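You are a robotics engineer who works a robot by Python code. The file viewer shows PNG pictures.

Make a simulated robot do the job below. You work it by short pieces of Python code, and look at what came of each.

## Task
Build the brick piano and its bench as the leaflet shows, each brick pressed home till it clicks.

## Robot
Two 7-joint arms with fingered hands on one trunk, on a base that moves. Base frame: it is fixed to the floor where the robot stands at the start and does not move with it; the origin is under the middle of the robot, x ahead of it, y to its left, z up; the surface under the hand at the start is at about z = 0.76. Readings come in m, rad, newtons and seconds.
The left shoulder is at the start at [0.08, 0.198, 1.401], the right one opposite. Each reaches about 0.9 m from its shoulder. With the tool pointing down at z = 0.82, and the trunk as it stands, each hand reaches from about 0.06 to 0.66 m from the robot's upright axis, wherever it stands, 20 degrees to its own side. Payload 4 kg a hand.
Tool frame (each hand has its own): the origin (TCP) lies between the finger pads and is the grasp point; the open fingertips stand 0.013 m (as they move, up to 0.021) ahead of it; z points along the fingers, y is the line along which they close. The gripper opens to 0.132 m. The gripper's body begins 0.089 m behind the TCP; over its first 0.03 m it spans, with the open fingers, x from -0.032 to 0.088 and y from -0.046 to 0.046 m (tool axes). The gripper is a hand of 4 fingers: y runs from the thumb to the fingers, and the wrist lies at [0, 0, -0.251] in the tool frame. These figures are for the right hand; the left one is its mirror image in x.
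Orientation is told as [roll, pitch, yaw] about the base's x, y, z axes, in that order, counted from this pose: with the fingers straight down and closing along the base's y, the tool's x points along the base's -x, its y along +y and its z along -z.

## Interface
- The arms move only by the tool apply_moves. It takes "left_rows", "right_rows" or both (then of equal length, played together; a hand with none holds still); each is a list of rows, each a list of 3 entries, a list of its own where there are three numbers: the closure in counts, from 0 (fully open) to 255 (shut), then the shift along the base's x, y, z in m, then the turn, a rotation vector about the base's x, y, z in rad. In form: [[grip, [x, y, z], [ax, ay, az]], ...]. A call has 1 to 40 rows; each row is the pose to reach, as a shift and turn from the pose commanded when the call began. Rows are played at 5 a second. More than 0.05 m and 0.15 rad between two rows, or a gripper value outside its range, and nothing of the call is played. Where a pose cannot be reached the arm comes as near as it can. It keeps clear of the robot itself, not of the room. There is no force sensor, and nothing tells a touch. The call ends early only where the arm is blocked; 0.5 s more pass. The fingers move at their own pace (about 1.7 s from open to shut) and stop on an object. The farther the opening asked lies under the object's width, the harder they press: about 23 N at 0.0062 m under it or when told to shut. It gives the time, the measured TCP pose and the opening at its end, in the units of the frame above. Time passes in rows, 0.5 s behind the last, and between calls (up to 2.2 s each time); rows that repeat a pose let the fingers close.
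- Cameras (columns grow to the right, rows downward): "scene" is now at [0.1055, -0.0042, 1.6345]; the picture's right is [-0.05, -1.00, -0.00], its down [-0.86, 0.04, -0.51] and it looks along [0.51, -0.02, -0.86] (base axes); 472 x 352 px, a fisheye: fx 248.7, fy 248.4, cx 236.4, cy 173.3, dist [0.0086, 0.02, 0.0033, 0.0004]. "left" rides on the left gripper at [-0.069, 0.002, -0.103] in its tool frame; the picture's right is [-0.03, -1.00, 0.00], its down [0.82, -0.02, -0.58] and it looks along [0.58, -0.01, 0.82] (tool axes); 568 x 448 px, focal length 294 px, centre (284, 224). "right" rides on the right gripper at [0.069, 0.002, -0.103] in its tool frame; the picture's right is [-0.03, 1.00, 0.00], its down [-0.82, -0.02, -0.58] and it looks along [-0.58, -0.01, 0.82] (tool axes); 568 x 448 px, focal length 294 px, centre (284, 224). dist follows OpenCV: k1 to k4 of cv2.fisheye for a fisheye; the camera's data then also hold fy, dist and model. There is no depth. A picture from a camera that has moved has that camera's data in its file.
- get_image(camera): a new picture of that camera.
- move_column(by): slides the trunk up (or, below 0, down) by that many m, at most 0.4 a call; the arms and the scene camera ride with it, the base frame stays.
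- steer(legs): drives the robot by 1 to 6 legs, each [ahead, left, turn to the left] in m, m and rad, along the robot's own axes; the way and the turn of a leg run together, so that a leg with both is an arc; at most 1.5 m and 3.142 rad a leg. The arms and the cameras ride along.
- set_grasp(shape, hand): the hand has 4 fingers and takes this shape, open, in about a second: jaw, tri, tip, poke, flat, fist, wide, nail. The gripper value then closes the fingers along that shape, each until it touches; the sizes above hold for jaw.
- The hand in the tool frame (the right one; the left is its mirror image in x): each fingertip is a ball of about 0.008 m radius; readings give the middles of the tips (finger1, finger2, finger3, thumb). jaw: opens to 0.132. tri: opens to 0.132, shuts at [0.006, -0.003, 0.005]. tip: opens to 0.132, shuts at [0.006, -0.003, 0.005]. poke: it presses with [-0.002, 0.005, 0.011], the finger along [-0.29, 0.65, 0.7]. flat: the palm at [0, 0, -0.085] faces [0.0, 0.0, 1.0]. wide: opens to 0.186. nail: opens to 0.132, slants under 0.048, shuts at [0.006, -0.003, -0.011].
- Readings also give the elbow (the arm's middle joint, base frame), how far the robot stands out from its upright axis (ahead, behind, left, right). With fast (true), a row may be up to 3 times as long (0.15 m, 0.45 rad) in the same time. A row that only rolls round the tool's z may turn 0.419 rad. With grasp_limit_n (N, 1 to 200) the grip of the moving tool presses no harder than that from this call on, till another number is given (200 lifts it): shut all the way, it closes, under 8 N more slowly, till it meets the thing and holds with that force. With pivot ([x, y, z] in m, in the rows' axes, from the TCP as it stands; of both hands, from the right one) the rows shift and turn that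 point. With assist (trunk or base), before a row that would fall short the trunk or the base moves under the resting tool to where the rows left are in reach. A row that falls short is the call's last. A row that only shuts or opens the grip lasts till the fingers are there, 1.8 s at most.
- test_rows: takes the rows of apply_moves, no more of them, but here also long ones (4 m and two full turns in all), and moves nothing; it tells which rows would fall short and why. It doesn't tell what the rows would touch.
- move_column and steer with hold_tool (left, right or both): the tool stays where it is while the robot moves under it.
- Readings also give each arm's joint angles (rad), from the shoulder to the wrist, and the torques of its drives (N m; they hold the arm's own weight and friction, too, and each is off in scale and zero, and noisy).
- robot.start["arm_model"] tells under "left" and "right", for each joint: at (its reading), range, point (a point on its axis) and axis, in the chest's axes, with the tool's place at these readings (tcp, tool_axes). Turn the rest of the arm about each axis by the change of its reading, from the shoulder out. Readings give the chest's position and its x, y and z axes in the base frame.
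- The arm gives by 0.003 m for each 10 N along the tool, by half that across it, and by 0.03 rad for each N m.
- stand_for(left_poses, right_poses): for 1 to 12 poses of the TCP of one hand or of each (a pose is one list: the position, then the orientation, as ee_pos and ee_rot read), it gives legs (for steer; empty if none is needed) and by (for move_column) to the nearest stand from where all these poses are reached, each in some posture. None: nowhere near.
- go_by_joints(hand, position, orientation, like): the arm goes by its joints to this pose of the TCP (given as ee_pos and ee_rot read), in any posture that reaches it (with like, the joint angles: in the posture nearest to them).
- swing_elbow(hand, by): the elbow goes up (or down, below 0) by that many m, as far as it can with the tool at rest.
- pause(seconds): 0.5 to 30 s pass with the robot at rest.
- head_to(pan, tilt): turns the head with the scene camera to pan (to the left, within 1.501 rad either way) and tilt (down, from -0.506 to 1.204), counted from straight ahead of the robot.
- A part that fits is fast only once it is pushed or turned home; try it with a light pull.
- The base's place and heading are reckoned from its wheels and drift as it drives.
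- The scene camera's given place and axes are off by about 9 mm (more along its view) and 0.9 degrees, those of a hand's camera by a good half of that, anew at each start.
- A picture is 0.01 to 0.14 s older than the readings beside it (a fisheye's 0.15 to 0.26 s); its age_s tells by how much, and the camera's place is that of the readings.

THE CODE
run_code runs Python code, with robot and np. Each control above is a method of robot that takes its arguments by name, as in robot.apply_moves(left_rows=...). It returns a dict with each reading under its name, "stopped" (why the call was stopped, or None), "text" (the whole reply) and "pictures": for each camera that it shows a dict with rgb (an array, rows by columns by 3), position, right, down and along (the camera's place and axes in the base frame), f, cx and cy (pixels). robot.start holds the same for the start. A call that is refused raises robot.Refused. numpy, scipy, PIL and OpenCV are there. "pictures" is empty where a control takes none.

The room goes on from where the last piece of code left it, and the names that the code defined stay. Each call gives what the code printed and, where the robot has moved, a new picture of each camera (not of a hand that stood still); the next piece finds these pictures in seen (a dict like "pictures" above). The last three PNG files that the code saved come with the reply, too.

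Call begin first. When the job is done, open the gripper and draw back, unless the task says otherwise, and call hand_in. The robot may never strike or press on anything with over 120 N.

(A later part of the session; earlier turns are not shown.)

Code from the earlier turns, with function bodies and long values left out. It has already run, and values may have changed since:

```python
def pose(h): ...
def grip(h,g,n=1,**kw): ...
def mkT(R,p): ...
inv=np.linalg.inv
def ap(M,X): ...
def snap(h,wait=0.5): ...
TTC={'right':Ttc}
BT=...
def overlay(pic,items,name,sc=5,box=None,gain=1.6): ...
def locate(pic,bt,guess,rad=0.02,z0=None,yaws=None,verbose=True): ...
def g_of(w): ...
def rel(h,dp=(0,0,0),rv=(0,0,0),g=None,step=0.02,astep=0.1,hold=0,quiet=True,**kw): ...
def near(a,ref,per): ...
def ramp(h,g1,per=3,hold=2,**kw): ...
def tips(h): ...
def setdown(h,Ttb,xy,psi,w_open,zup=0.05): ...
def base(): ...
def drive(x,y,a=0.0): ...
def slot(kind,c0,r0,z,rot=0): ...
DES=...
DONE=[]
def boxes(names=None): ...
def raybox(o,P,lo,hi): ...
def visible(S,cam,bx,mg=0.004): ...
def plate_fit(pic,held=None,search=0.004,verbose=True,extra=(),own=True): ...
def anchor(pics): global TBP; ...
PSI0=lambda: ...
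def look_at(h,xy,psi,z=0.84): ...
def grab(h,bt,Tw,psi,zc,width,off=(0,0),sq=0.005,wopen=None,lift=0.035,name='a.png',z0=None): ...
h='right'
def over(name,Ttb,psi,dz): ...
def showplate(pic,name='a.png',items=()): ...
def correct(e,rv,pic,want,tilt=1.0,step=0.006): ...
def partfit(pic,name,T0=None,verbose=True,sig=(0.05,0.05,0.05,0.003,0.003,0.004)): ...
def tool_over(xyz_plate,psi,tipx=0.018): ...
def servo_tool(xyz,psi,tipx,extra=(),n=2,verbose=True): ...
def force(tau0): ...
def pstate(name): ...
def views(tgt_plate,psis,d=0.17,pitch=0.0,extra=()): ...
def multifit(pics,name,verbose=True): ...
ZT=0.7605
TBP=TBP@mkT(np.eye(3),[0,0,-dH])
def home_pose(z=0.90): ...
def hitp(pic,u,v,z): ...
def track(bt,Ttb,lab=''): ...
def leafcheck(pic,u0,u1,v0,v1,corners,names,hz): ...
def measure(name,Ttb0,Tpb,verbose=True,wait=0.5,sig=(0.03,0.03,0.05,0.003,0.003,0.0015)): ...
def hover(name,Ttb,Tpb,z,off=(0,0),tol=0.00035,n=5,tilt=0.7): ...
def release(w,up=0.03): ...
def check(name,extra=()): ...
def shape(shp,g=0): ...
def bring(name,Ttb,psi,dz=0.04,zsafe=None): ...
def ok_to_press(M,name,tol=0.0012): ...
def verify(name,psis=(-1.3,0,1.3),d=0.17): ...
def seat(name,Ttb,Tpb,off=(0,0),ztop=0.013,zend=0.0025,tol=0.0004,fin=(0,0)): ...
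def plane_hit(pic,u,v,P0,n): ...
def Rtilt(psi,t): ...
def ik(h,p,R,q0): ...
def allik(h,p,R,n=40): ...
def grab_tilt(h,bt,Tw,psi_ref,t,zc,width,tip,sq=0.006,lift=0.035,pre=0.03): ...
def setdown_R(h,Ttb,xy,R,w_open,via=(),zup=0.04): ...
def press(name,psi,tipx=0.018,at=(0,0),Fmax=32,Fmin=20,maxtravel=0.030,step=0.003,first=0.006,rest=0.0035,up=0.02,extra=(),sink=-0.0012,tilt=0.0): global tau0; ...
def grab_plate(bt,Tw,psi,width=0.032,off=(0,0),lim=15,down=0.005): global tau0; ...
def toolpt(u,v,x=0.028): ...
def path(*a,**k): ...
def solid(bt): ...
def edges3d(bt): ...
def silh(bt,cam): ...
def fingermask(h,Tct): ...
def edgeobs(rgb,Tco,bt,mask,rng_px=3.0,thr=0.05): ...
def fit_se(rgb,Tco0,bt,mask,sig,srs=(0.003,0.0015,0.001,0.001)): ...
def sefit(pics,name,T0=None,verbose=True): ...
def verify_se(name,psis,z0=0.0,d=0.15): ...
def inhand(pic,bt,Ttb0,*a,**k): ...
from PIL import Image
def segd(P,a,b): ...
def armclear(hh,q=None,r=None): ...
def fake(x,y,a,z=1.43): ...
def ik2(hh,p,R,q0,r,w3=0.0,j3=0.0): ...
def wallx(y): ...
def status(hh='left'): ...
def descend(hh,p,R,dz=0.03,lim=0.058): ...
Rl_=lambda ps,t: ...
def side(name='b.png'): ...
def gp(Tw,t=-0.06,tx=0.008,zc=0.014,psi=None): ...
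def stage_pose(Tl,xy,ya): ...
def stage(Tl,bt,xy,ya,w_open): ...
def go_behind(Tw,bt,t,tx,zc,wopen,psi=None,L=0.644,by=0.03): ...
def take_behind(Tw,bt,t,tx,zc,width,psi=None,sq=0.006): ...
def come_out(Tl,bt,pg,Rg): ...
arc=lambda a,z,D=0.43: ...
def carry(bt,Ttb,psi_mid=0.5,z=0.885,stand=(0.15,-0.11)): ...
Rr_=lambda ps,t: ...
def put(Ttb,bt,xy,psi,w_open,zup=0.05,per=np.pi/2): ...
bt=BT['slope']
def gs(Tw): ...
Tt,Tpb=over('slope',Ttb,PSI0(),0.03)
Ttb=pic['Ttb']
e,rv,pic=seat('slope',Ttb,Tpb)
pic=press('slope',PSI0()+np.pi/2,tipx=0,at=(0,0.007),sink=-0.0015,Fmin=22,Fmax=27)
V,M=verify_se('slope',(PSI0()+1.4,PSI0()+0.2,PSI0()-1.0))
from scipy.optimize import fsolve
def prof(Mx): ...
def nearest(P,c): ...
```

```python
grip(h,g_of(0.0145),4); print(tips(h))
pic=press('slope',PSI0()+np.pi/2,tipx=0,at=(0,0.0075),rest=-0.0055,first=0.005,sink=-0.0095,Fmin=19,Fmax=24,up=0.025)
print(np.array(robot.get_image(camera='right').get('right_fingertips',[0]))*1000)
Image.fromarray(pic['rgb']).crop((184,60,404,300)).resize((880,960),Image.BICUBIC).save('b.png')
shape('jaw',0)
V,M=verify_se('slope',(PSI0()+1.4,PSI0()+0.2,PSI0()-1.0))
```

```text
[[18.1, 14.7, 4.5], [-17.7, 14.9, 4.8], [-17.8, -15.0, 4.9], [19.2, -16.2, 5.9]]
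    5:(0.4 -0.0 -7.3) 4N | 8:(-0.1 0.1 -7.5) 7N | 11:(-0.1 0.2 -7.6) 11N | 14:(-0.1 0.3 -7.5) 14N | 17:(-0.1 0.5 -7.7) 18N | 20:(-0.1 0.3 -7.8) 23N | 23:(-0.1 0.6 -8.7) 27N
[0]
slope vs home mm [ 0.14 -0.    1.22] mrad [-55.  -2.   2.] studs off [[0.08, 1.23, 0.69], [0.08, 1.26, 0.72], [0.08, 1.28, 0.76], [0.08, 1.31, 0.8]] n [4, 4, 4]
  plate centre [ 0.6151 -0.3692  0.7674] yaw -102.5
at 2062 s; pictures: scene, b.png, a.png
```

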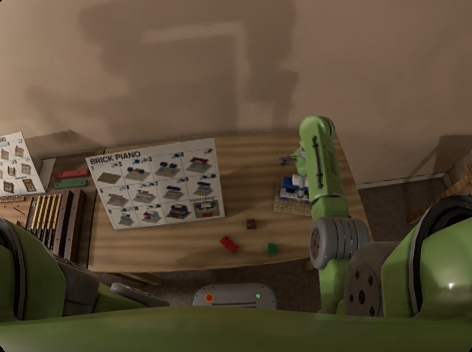

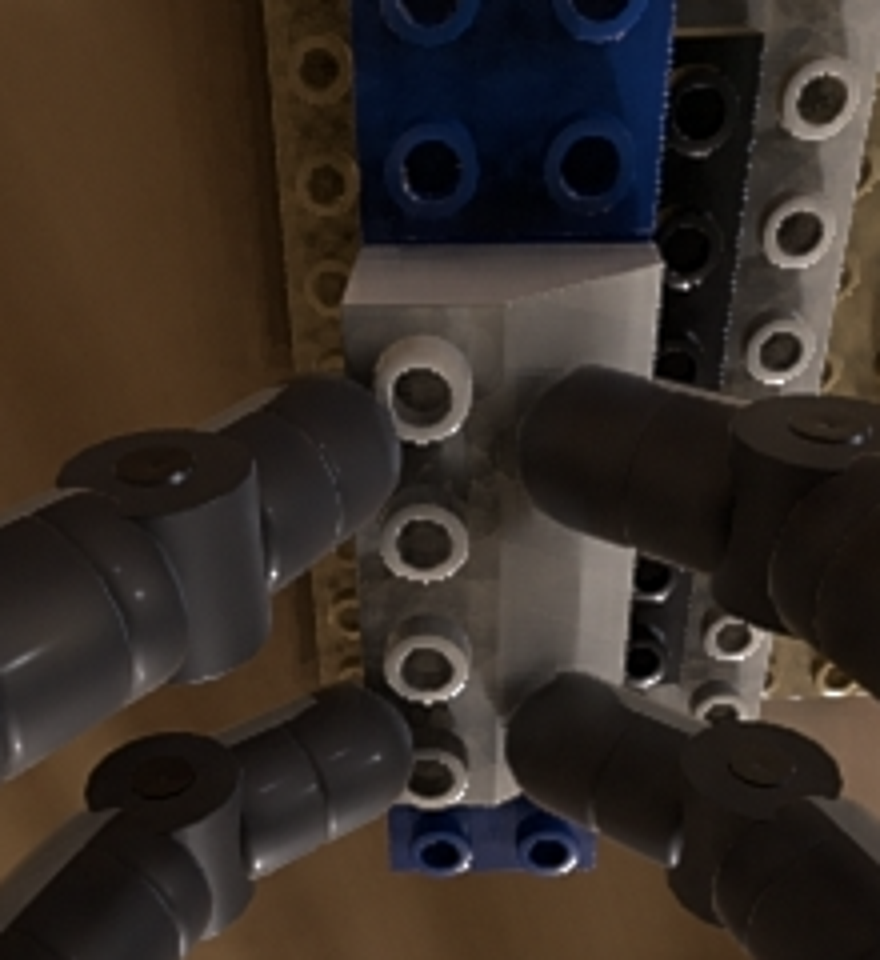

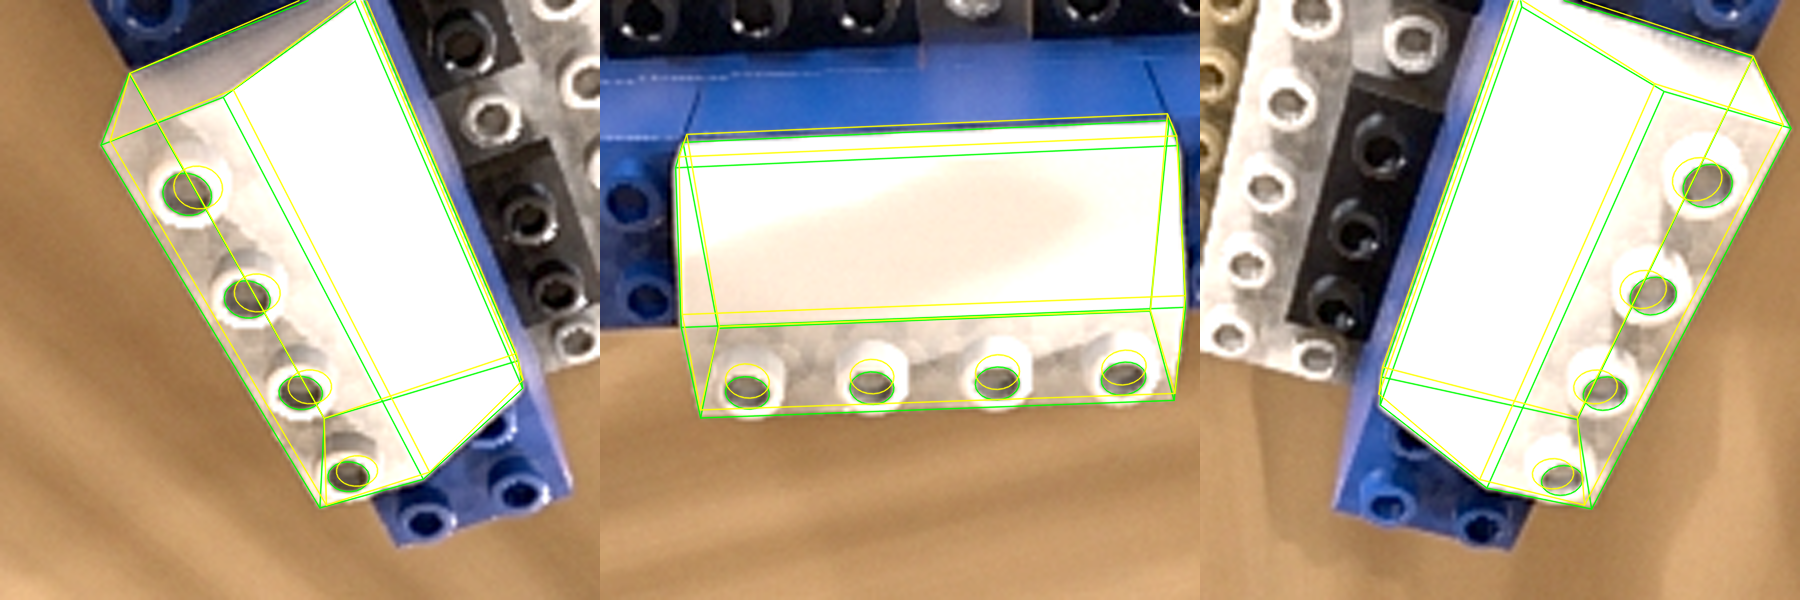

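```python
grip(h,g_of(0.0195),4); tp=np.array(tips(h)); print(tp); sep=np.abs(tp[:,1]).mean()*2
P=prof(M); yc,z=fsolve(lambda v:[nearest(P,np.array([v[0]-sep/2,v[1]]))[0]-7.5,nearest(P,np.array([v[0]+sep/2,v[1]]))[0]-7.5],[8,22]); print(sep,yc,z)
pic=press('slope',PSI0()+np.pi/2,tipx=0,at=(0,(yc+0.5)/1000),rest=(z-31.2+2)/1000,first=0.006,sink=(z-31.2-2.5)/1000,Fmin=22,Fmax=25,up=0.028)
Image.fromarray(pic['rgb']).crop((184,60,404,300)).resize((880,960),Image.BICUBIC).save('b.png')
shape('jaw',0)
V,M=verify_se('slope',(PSI0()+1.4,PSI0()+0.2,PSI0()-1.0))
```

```text
[[ 18.   18.    4.9]
 [-18.   18.6   5.7]
 [-17.7 -18.2   4.4]
 [ 18.9 -17.7   5.3]]
36.25 6.1760671444962325 20.247376018258905
    6:(0.3 -0.7 -11.6) 5N | 9:(0.3 -1.0 -11.9) 8N | 12:(0.3 -2.1 -14.2) 10N | 15:(0.3 -2.0 -14.7) 13N | 18:(0.2 -2.5 -14.5) 15N | 21:(0.3 -2.8 -14.7) 21N | 24:(0.3 -2.8 -14.9) 23N
slope vs home mm [0.16 0.14 0.6 ] mrad [20. -3.  0.] studs off [[0.08, -0.34, 0.68], [0.08, -0.33, 0.73], [0.08, -0.33, 0.79], [0.08, -0.32, 0.84]] n [4, 4, 4]
  plate centre [ 0.6161 -0.369   0.7669] yaw -102.65
at 2094 s; pictures: scene, b.png, a.png
```

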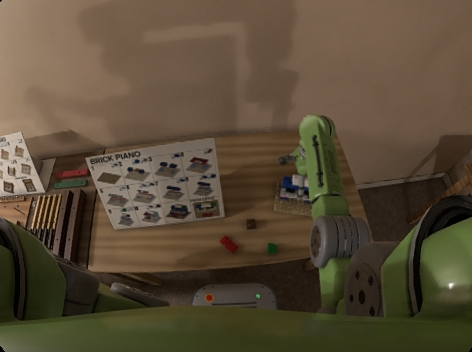

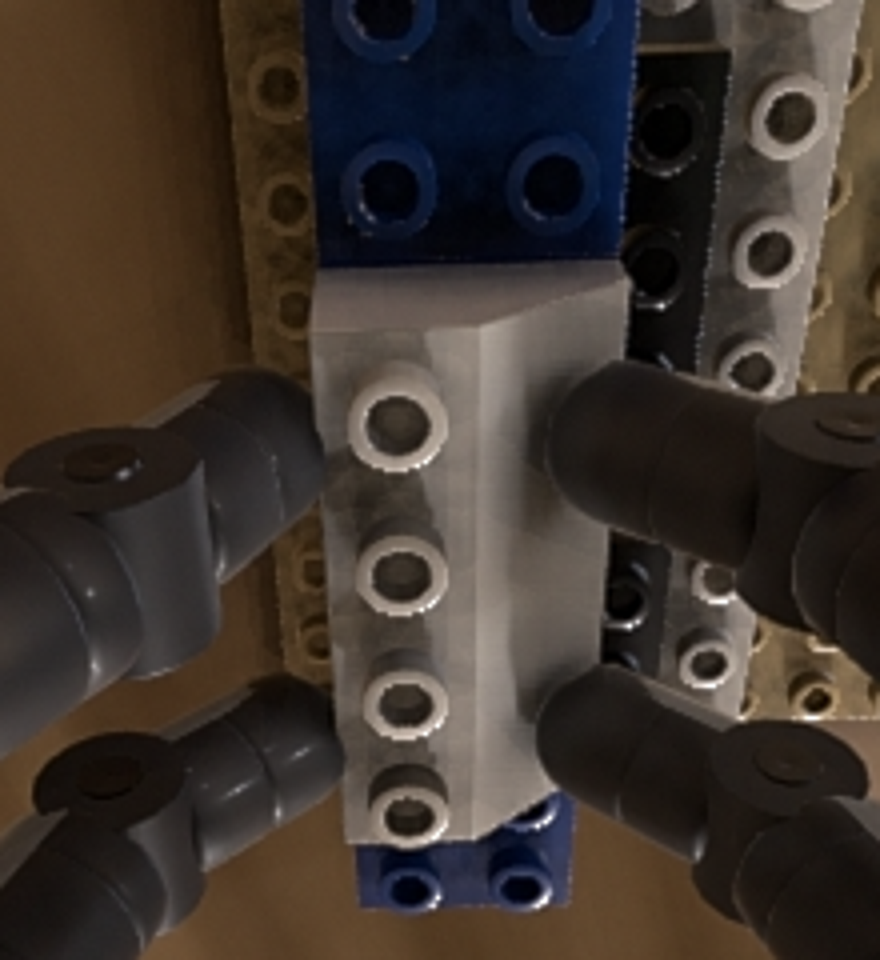

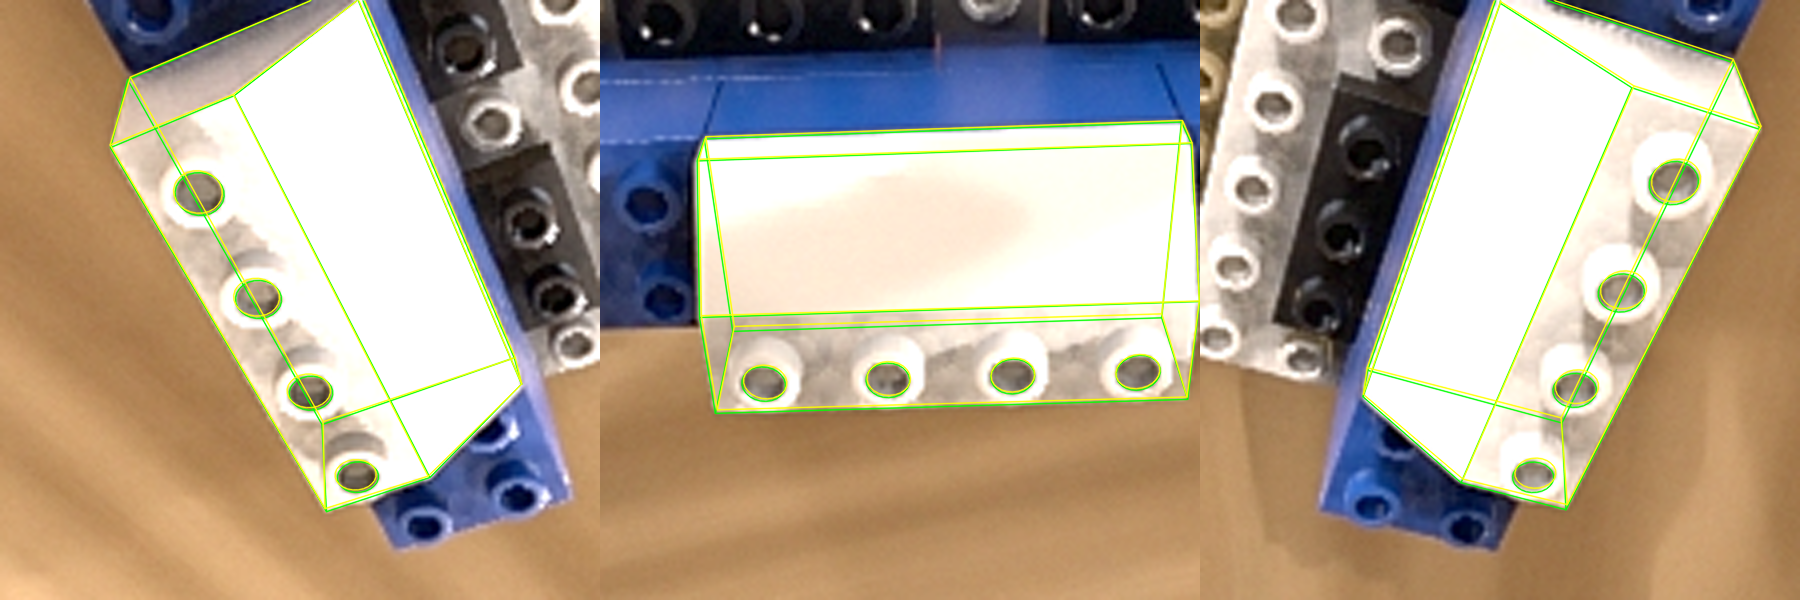

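```python
grip(h,g_of(0.0125),4); tp=np.array(tips(h)); print(tp); sep=np.abs(tp[:,1]).mean()*2
P=prof(M); yc,z=fsolve(lambda v:[nearest(P,np.array([v[0]-sep/2,v[1]]))[0]-7.5,nearest(P,np.array([v[0]+sep/2,v[1]]))[0]-7.5],[8,22]); print(sep,yc,z)
pic=press('slope',PSI0()+np.pi/2,tipx=0,at=(0,yc/1000),rest=(z-31.2+1)/1000,first=0.006,sink=(z-31.2-2.5)/1000,Fmin=25,Fmax=27,up=0.028)
shape('jaw',0)
V,M=verify_se('slope',(PSI0()+1.4,PSI0()+0.2,PSI0()-1.0))
```

```text
[[ 18.   14.7   4.7]
 [-18.   14.7   5.7]
 [-18.  -13.7   5.3]
 [ 16.9 -14.3   4.8]]
28.699999999999996 7.560163403216368 24.091329510765892
    6:(0.2 -0.2 -8.3) 3N | 9:(0.2 -0.4 -8.6) 6N | 12:(0.1 -1.2 -9.2) 10N | 15:(0.1 -1.4 -9.8) 13N | 18:(0.1 -1.4 -10.1) 15N | 21:(0.1 -1.4 -10.5) 22N | 24:(0.1 -1.3 -10.6) 25N
slope vs home mm [0.15 0.14 0.37] mrad [ 4. -3. -0.] studs off [[0.09, 0.04, 0.33], [0.09, 0.04, 0.38], [0.09, 0.04, 0.42], [0.09, 0.04, 0.47]] n [4, 4, 4]
  plate centre [ 0.6167 -0.3687  0.7672] yaw -102.71
at 2125 s; pictures: scene, a.png
```

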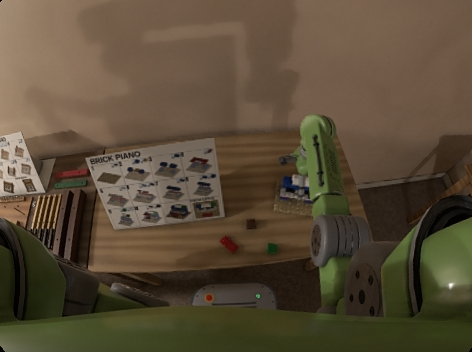

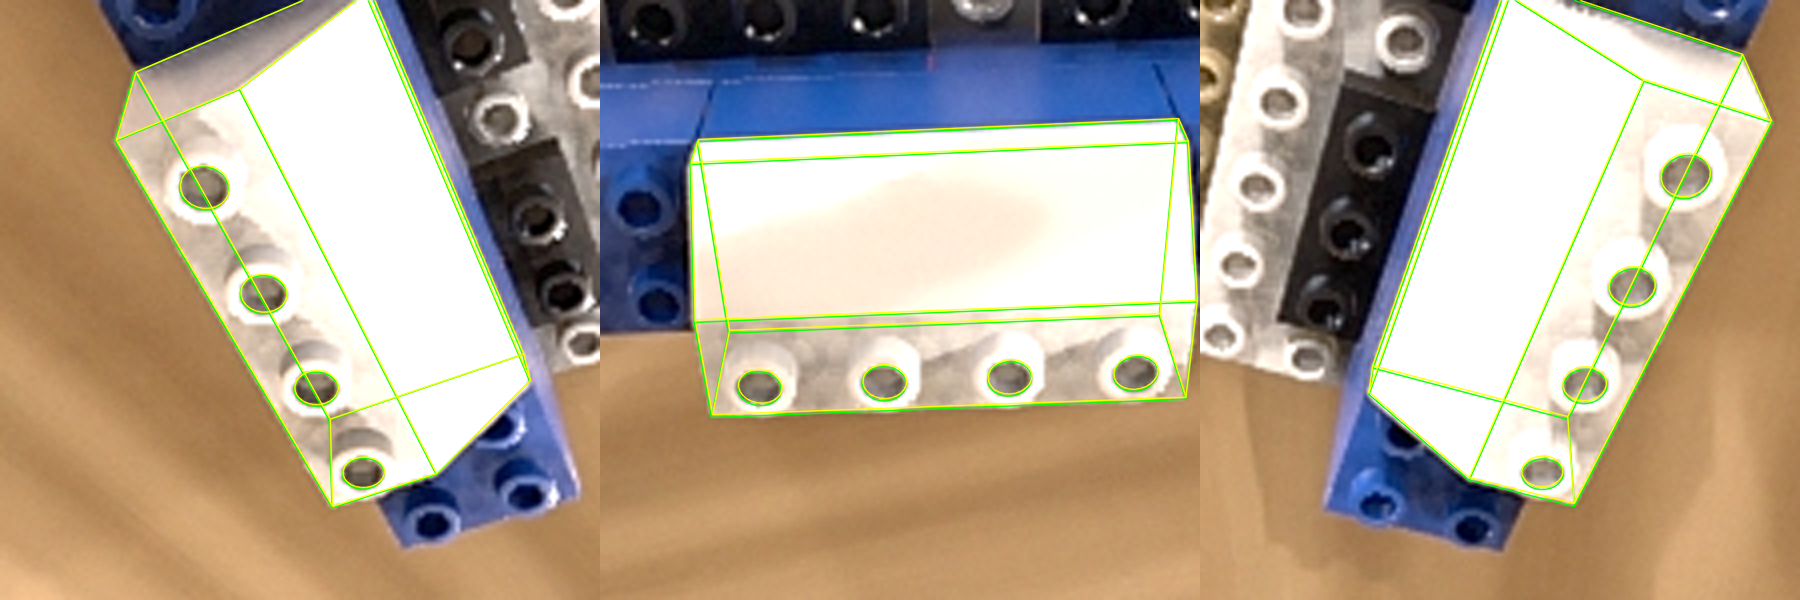

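```python
DONE.append('slope')
home_pose(z=0.90); drive(0.0,-0.06)
bt=BT['green']
pic=look_at(h,(0.43,-0.26),-0.15,z=0.85)
Tw=locate(pic,bt,(0.43,-0.26),rad=0.018)
grip(h,g_of(0.044),2)
Ttb=grab(h,bt,Tw,-0.15,0.0145,0.032,off=(0.018,0),sq=0.006,lift=0.03)
Ttb=carry(bt,Ttb,psi_mid=-0.6,z=0.905)
Ttb,Tpb=bring('green',Ttb,PSI0()-np.pi/2,dz=0.035)
e,rv,pic=measure('green',Ttb,Tpb)
```

```text
base [-0.0062, -0.0629, -0.001] None
  found [ 0.4304 -0.2583] yaw 78.0 score 0.58 studs 4 / 4 res 0.04
  found [ 0.4303 -0.2585] yaw 78.1 score 0.59 studs 4 / 4 res 0.26
  corr mm [ -2.4   1.4 -31.1] mrad [-2. -4.  3.]
  found [ 0.431 -0.258] yaw 77.6 score 0.57 studs 4 / 4 res 0.35
  corr mm [ 0.9 -0.3 -1.8] mrad [-2.  2. -5.]
  found [ 0.4308 -0.2592] yaw 77.7 score 0.57 studs 4 / 4 res 0.12
  in hand: pos mm [18.6 -0.3 17.2] change mrad/mm [-5.1 14.1 -3.4 -0.3 -0.2 -0.2] studs 4 res 0.05
  in hand: pos mm [18.6 -0.2 17.1] change mrad/mm [-3.2  2.7  1.2  0.1 -0.1  0.1] studs 4 res 0.01
  w 0.0259 [[18.6, 21.4, 6.6], [-18.0, 17.7, 3.8], [-17.3, -17.4, 3.8], [17.8, -21.7, 4.9]]
  in hand: pos mm [18.6 -0.  17.3] change mrad/mm [-0.8 -0.4 -0.2  0.2 -0.  -0.2] studs 4 res 0.05
base [0.1526, -0.1106, 0.002] None
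  in hand: pos mm [18.5  0.5 17.8] change mrad/mm [-3.5 -6.7 10.1  0.5 -0.  -0.5] studs 4 res 0.04
  in hand: pos mm [19.   0.4 17.7] change mrad/mm [10.6 -3.9 -1.4 -0.1  0.4  0.2] studs 4 res 0.04
  plate: studs 19 / 37 res 0.06 off mm [3.4 0.8 0.4] mrad [-2. -0. -1.]
  plate centre [ 0.6167 -0.3722  0.7676] yaw -102.78
  part-home mm [-4.15 -1.76 38.97] mrad [0. 6. 4.] | in hand [19.1  0.4 17.6] | n 20
at 2155 s; pictures: scene, right, left, a.png, b.png
```

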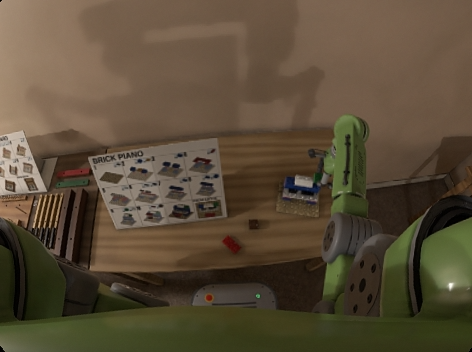

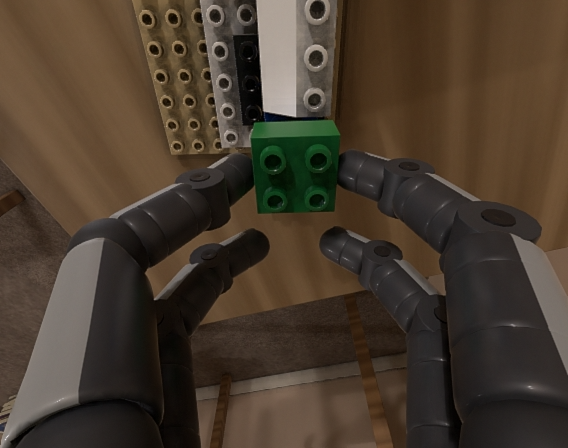

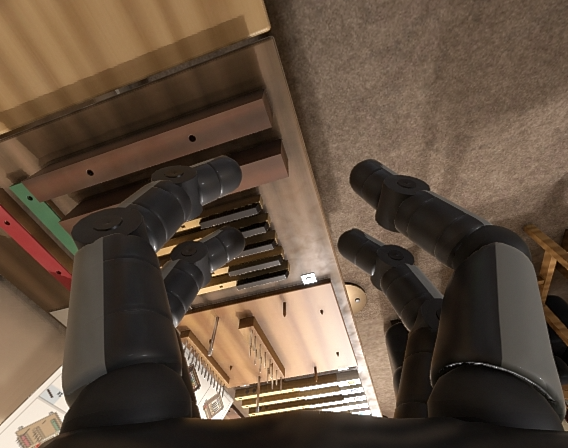

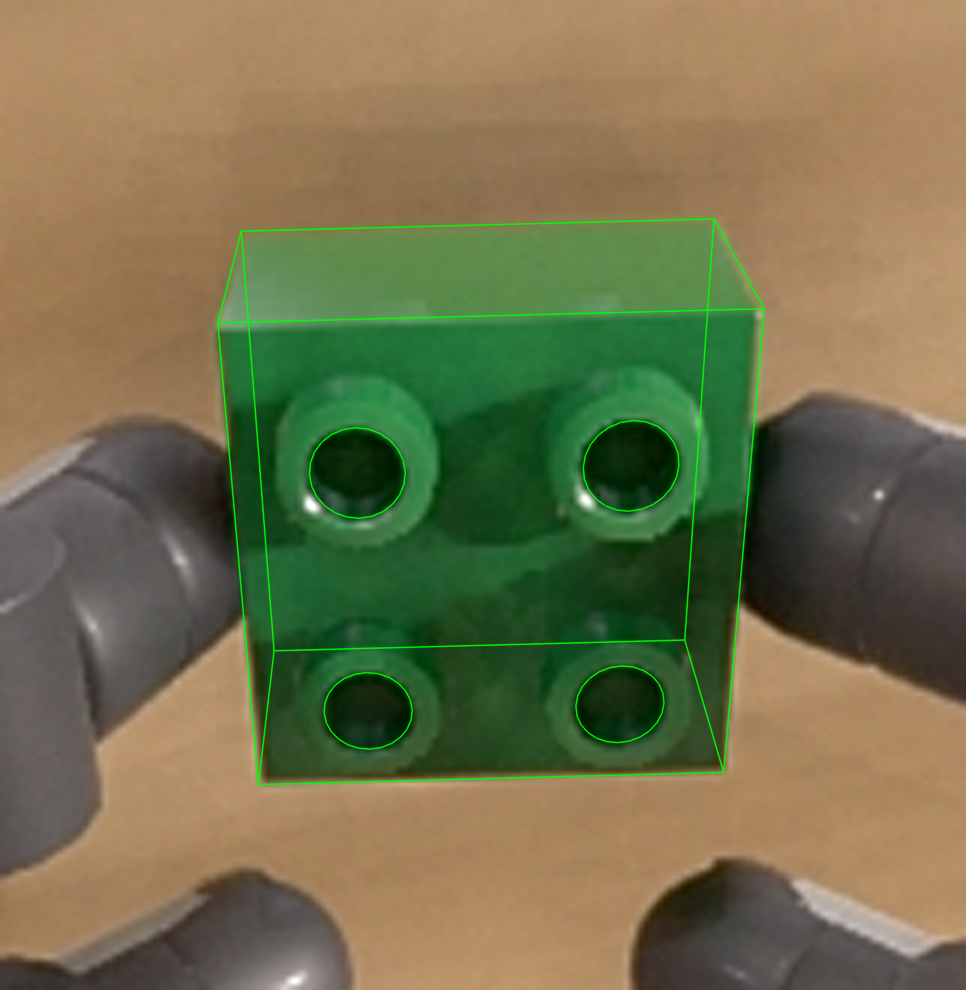

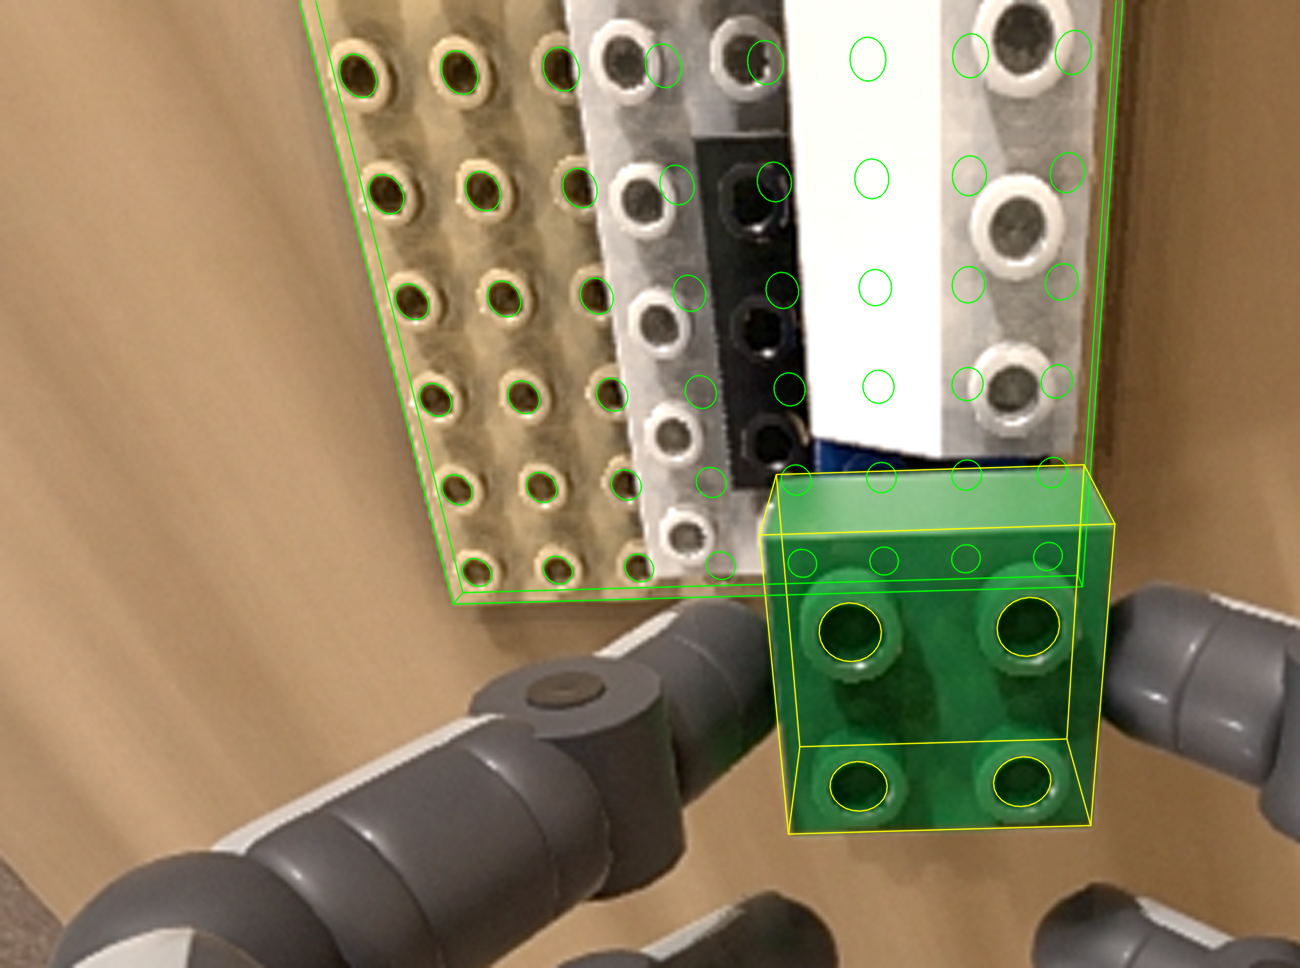

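```python
Ttb=pic['Ttb']
e,rv,pic=seat('green',Ttb,Tpb,off=(0.002,0),ztop=0.026,fin=(0.0002,0))
assert np.abs(e[:2]).max()<0.0008
release(0.046,up=0.035)
M,pic=check('green')
if ok_to_press(M,'green'):
    shape('jaw',255)
    pic=press('green',PSI0()-np.pi/2,tipx=0.018,at=(0,-0.001),Fmax=25,Fmin=19)
    shape('jaw',0)
    V,M=verify('green',psis=(PSI0()-1.0,PSI0()+0.2,PSI0()+1.3),d=0.16)
```

```text
part-home mm [-4.22 -1.74 38.97] mrad [0. 7. 3.] | in hand [19.1  0.4 17.6] | n 20
  part-home mm [ 2.5   1.8  26.73] mrad [-1. -5. -6.] | in hand [19.   0.4 17.7] | n 16
  part-home mm [ 1.41 -0.75 26.07] mrad [-4.  4.  3.] | in hand [19.1  0.4 17.6] | n 16
  part-home mm [ 1.42 -0.76 26.07] mrad [-3.  6.  2.] | in hand [19.1  0.4 17.6] | n 16
  part-home mm [1.89 0.07 4.78] mrad [ 4. -3.  2.] | in hand [19.1  0.4 17.6] | n 16
  part-home mm [ 0.51 -0.51  5.31] mrad [-4. -8. -6.] | in hand [19.   0.4 17.6] | n 16
  part-home mm [-0.03  0.84  5.21] mrad [0. 2. 2.] | in hand [19.   0.4 17.6] | n 16
  part-home mm [ 0.61 -0.18  5.65] mrad [-0.  2.  2.] | in hand [19.   0.4 17.6] | n 16
  part-home mm [-0.11  0.54  5.25] mrad [1. 3. 3.] | in hand [19.1  0.4 17.6] | n 16
  part-home mm [ 0.02 -0.53  6.47] mrad [ 0.  1. -6.] | in hand [19.   0.4 17.6] | n 16
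  part-home mm [ 0.05 -0.08  3.83] mrad [-5. 33. -2.] | in hand [19.3  0.3 17.7] | n 16
  part-home mm [ 0.19 -0.12  3.5 ] mrad [-5. 27. -1.] | in hand [19.4  0.2 17.3] | n 16
   green vs home mm [ 0.45 -0.11  3.5 ] mrad [-1. 14.  3.] studs 4
   stud offsets: lateral max 0.81, z 3.37..3.62
    6:(0.2 0.2 3.0) 4N | 9:(0.3 0.3 2.4) 8N | 12:(0.3 0.0 -0.2) 7N | 15:(0.2 0.1 -0.6) 12N | 18:(0.1 -0.0 -0.7) 16N | 21:(0.1 -0.1 -1.0) 20N | 24:(0.1 -0.1 -1.2) 24N
green vs home mm [ 0.06  0.02 -0.03] mrad [0. 4. 2.] stud z -0.06 0.01 res 0.09 n [4, 4, 4]
  plate centre [ 0.6167 -0.372   0.7677] yaw -102.73
at 2196 s; pictures: scene, right, a.png
```

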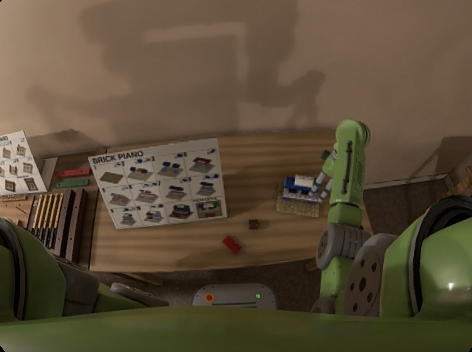

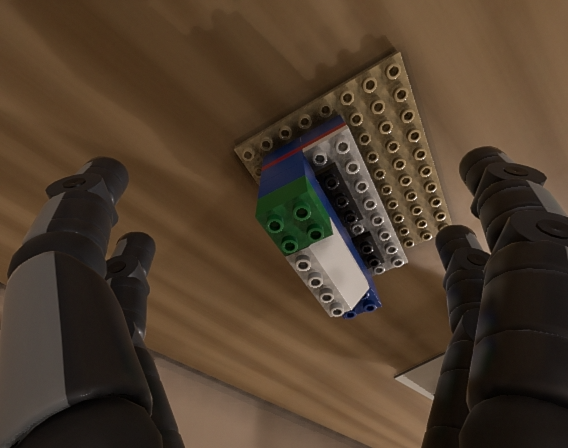

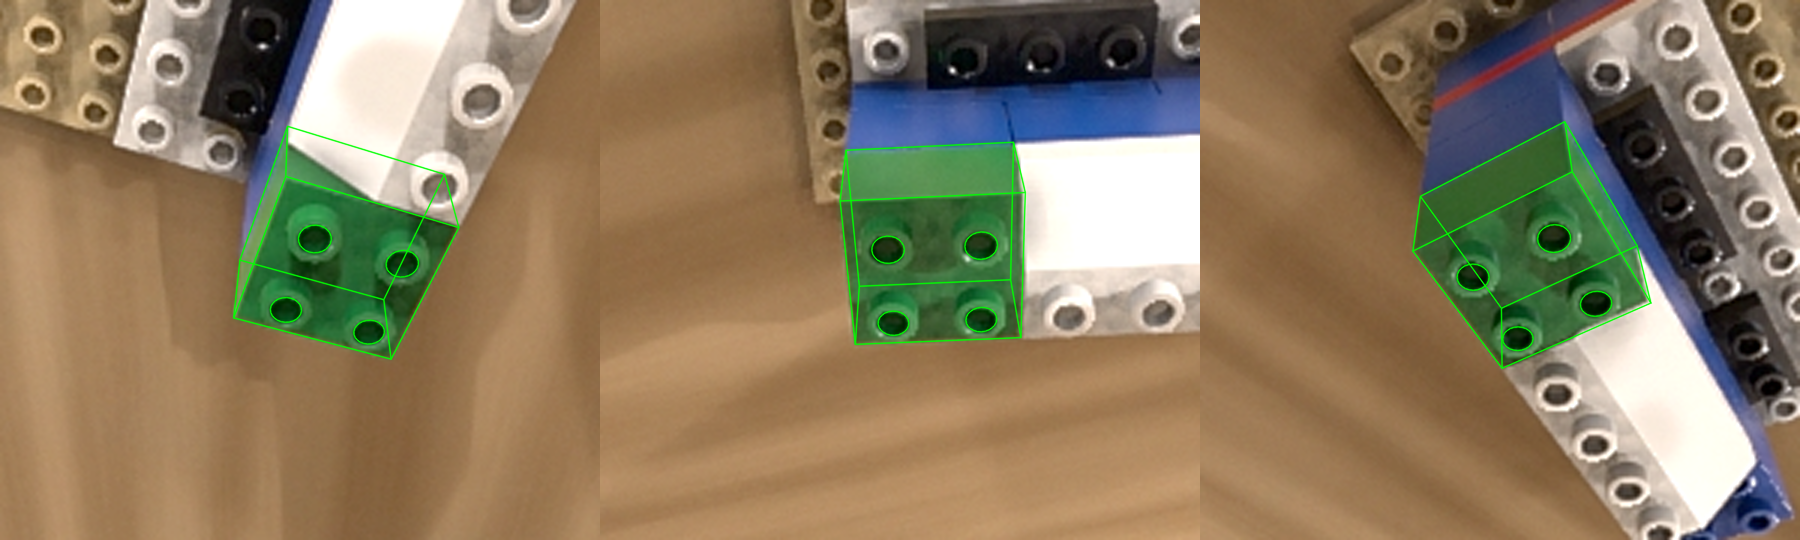

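```python
DONE.append('green')
home_pose(z=0.91); drive(0.05,-0.10)
bt=BT['brown']
pic=look_at(h,(0.522,-0.198),0.0,z=0.85)
Tw=locate(pic,bt,(0.522,-0.198),rad=0.018)
grip(h,g_of(0.044),2)
print('red',hitp(pic,400,20,ZT).round(3))
Ttb=grab(h,bt,Tw,0.0,0.0150,0.032,off=(-0.018,0),sq=0.006,lift=0.03)
Tt,Tpb=over('stool',Ttb,PSI0(),0.03); print(Tt[:3,3],pose(h)[0])
```

```text
base [0.0477, -0.0969, 0.005] None
  found [ 0.5235 -0.1929] yaw -0.6 score 0.54 studs 4 / 4 res 0.05
red [ 0.42  -0.138  0.76 ]
  found [ 0.5239 -0.1928] yaw -0.6 score 0.52 studs 4 / 4 res 0.09
  corr mm [ -1.2   1.1 -28.1] mrad [-4. -2.  2.]
  found [ 0.5226 -0.193 ] yaw -0.9 score 0.53 studs 4 / 4 res 0.07
  corr mm [-0.8  0.2 -0.3] mrad [10. -4. -3.]
  found [ 0.5234 -0.1923] yaw -1.0 score 0.51 studs 4 / 4 res 0.09
  in hand: pos mm [-18.8  -0.8  19.6] change mrad/mm [-8.3 -5.  -2.5  0.2 -0.2 -0.1] studs 4 res 0.03
  in hand: pos mm [-18.5  -0.2  19.7] change mrad/mm [-4.3  3.4 -0.5 -0.3  0.6 -0.1] studs 4 res 0.03
  w 0.0271 [[18.9, 21.4, 4.7], [-18.4, 21.8, 4.3], [-17.8, -21.7, 5.5], [17.9, -21.3, 4.4]]
  in hand: pos mm [-18.7   0.1  19.9] change mrad/mm [ 1.5 -0.4  1.7  0.1  0.3 -0.2] studs 4 res 0.02
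[ 0.55163394 -0.3577249   0.81764857] [ 0.5061 -0.1929  0.81  ]
at 2215 s; pictures: scene, right, left, a.png
```

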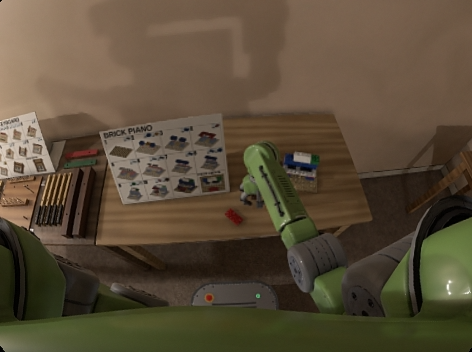

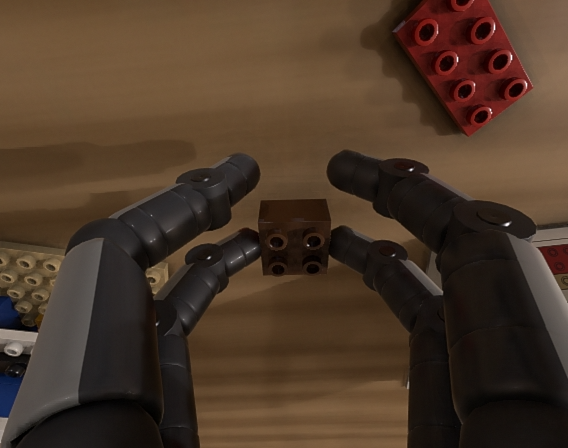

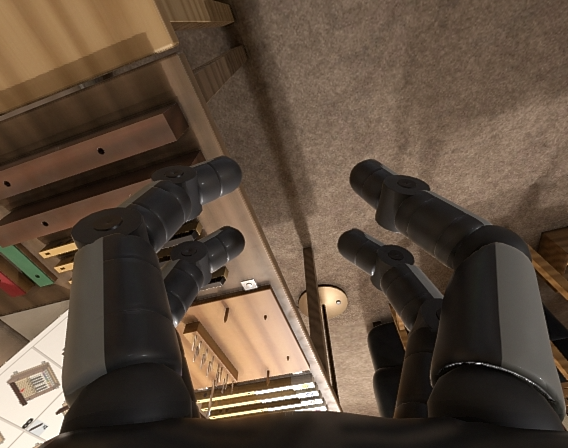

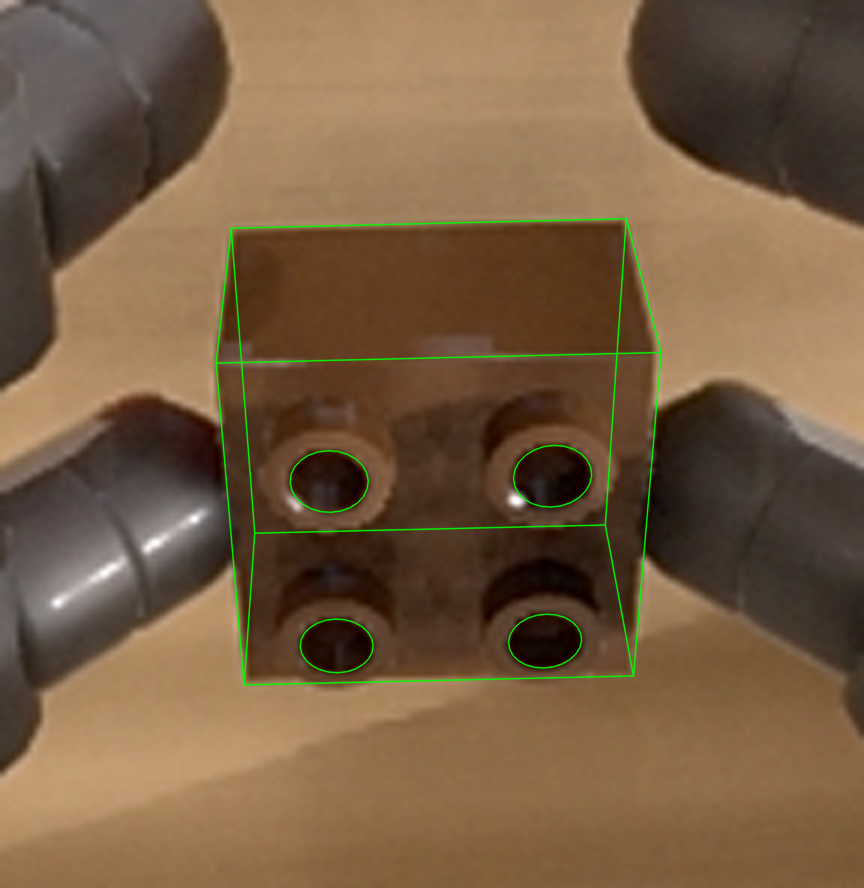

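```python
p,R=pose(h)
path(h,[([p[0],p[1],0.825],R),([0.50,-0.345,0.825],Tt[:3,:3]),(Tt[:3,3]+[0,0,0.004],Tt[:3,:3])],quiet=True,step=0.02,astep=0.08)
pic=snap('right'); Ttb=inhand(pic,bt,Ttb,sig=(0.03,0.03,0.05,0.003,0.003,0.0015))
plate_fit(pic,held=(bt,Ttb),search=0.0075); anchor([pic])
showplate(pic,'b.png',items=[(inv(TTC['right'])@Ttb,bt)])
e,rv,pic=measure('stool',Ttb,Tpb); print(pic['used']*1000)
```

```text
in hand: pos mm [-18.6   0.6  19.9] change mrad/mm [ 7.4  0.7 -2.4 -0.1  0.5  0. ] studs 4 res 0.01
  plate: studs 15 / 46 res 0.09 off mm [-0.6 -0.9 -0.9] mrad [-1.  0. -0.]
  plate centre [ 0.616  -0.3712  0.7668] yaw -102.74
  part-home mm [ 0.23 -1.72 34.91] mrad [  1. -10.   0.] | in hand [-18.6  -0.1  19.3] | n 12
[[ 72.    8.    4. ]
 [ 88.    8.    4. ]
 [ 40.   24.    4. ]
 [ 24.   40.    4. ]
 [ 56.   56.   36. ]
 [ 72.   72.   36. ]
 [ 40.   88.   68. ]
 [ 56.  104.   87.2]
 [ 72.  104.   87.2]
 [ 88.  104.   87.2]
 [104.  104.   87.2]
 [120.   88.   87.2]]
at 2219 s; pictures: scene, right, b.png
```

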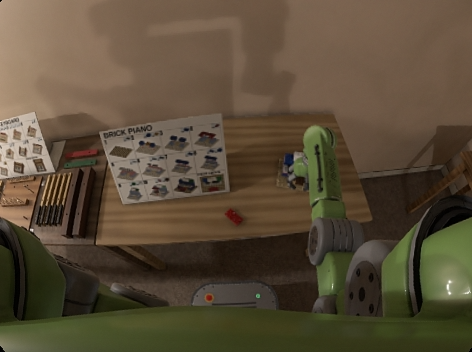

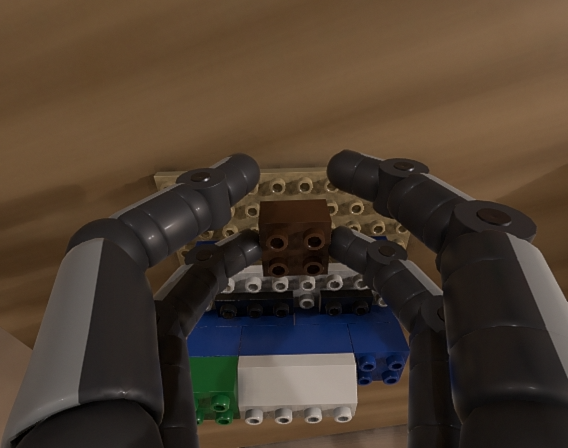

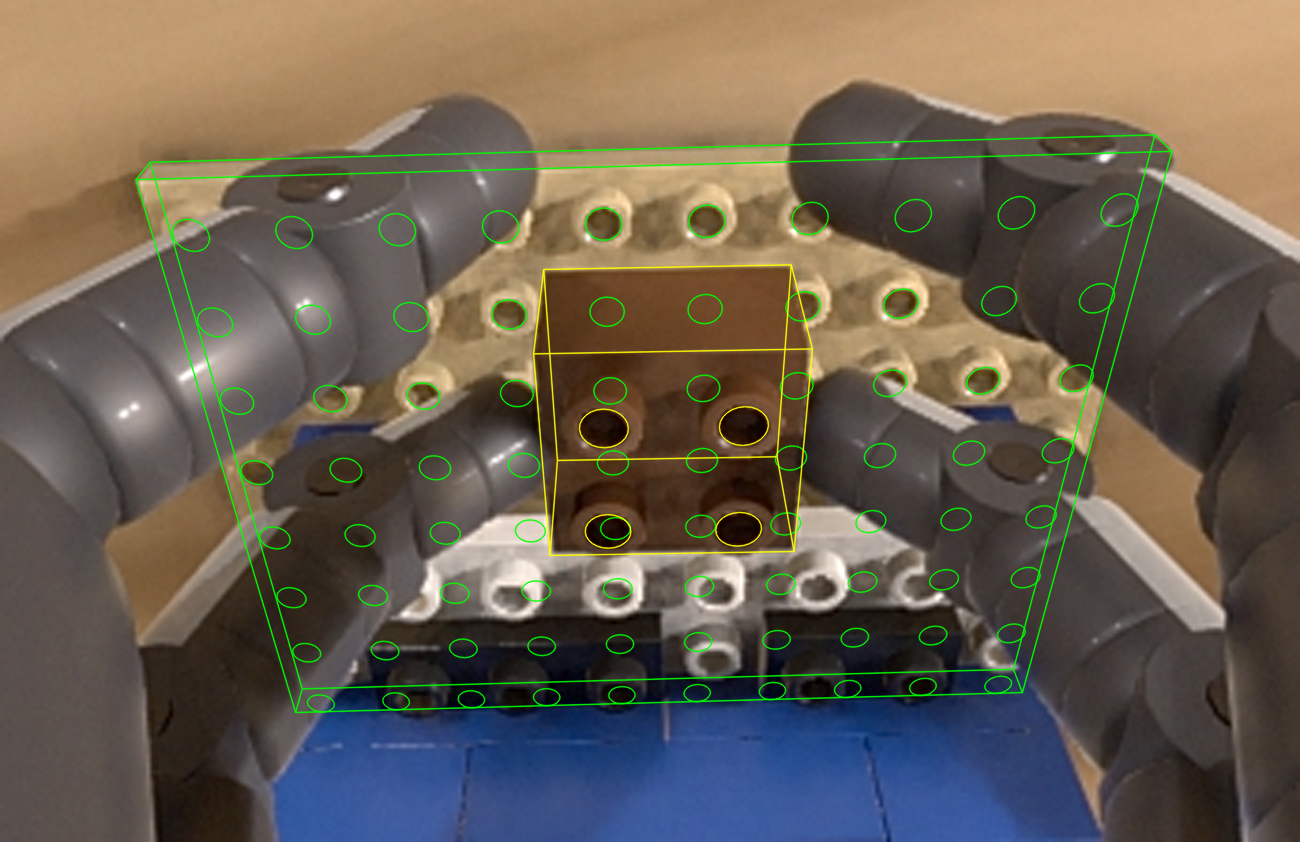

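```python
Ttb=pic['Ttb']
correct(e,rv,pic,[0,0,0.012],tilt=0.7)
e,rv,pic=measure('stool',Ttb,Tpb); print(pic['used']*1000)
ek=(inv(TBP)@pic['Tbt']@pic['Ttb'])[:3,3]-Tpb[:3,3]; print('by the arm',(ek*1000).round(1))
showplate(pic,'b.png',items=[(inv(TTC['right'])@pic['Ttb'],bt)])
```

```text
part-home mm [-0.41  0.6  11.14] mrad [ 4. -1. -2.] | in hand [-18.9   0.2  19.7] | n 9
[[56.  8.  4.]
 [24. 24.  4.]
 [40. 24.  4.]
 [ 8. 40.  4.]
 [40. 56. 36.]
 [72. 56. 36.]
 [24. 72. 36.]
 [72. 72. 36.]
 [40. 88. 68.]]
by the arm [-0.6  0.9 11.5]
at 2221 s; pictures: scene, right, b.png
```

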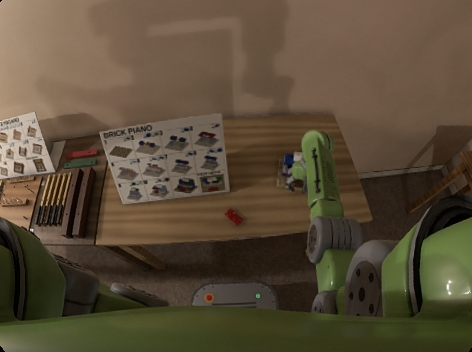

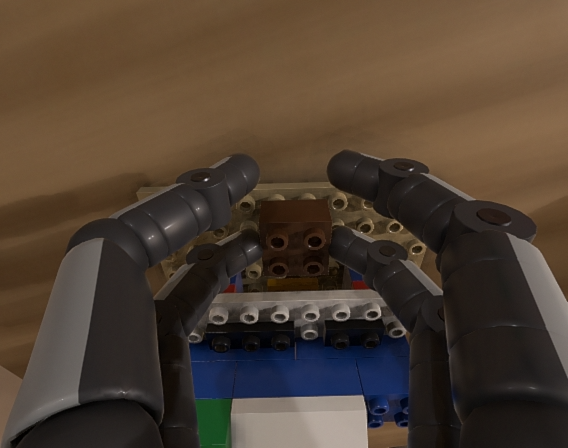

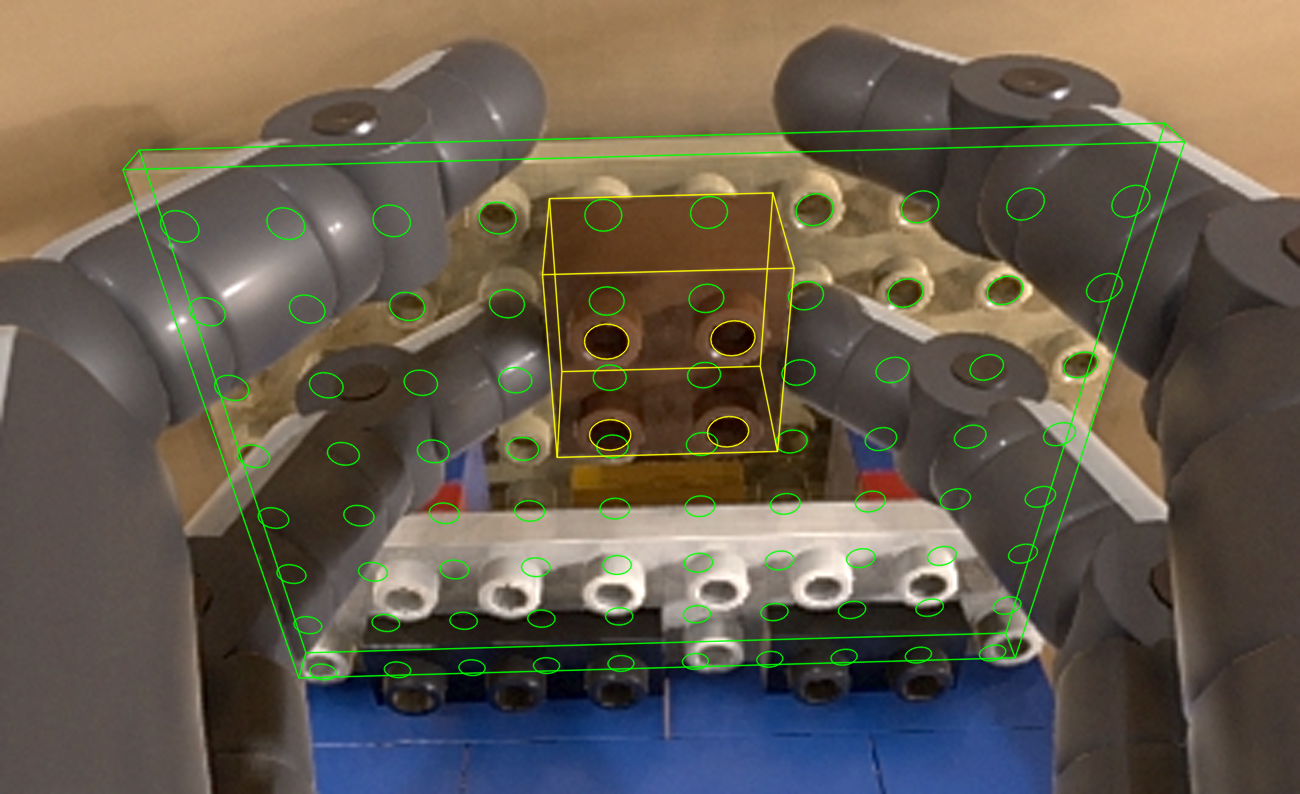

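```python
def both(name,Ttb,Tpb):
    e,rv,pic=measure(name,Ttb,Tpb); ek=(inv(TBP)@pic['Tbt']@pic['Ttb'])[:3,3]-Tpb[:3,3]; print('     by the arm',(ek*1000).round(1))
    assert np.abs(e-ek).max()<0.0025
    return e,rv,pic
Ttb=pic['Ttb']
for k in range(4):
    correct(e,rv,pic,[0,0,0.0055],tilt=0.5 if k==0 else 0); e,rv,pic=both('stool',Ttb,Tpb)
    if np.abs(e[:2]).max()<0.0004: break
correct(e,rv,pic,[0,0,0.0036],tilt=0); e,rv,pic=both('stool',Ttb,Tpb)
rel(h,[0,0,-0.0011]); e,rv,pic=both('stool',Ttb,Tpb)
overlay(pic,[(inv(TTC['right'])@pic['Ttb'],bt),(pic['Tcp']@Tpb,bt)],'a.png',7)
```

```text
part-home mm [-0.59  0.27  6.89] mrad [-4. 21.  3.] | in hand [-18.5   0.5  19.3] | n 9
     by the arm [-0.   0.5  8.7]
  part-home mm [ 0.39 -0.12  5.66] mrad [ 4. 11. -5.] | in hand [-18.7  -0.1  19.5] | n 8
     by the arm [1.7 1.9 5.5]
  part-home mm [0.42 0.3  3.71] mrad [12. 14. -6.] | in hand [-19.1  -0.   19.5] | n 9
     by the arm [0.2 1.5 4.7]
  part-home mm [0.33 0.54 3.28] mrad [ 18.   6. -10.] | in hand [-19.3  -0.3  19.2] | n 8
     by the arm [1.  1.7 3.8]
at 2225 s; pictures: scene, right, a.png
```

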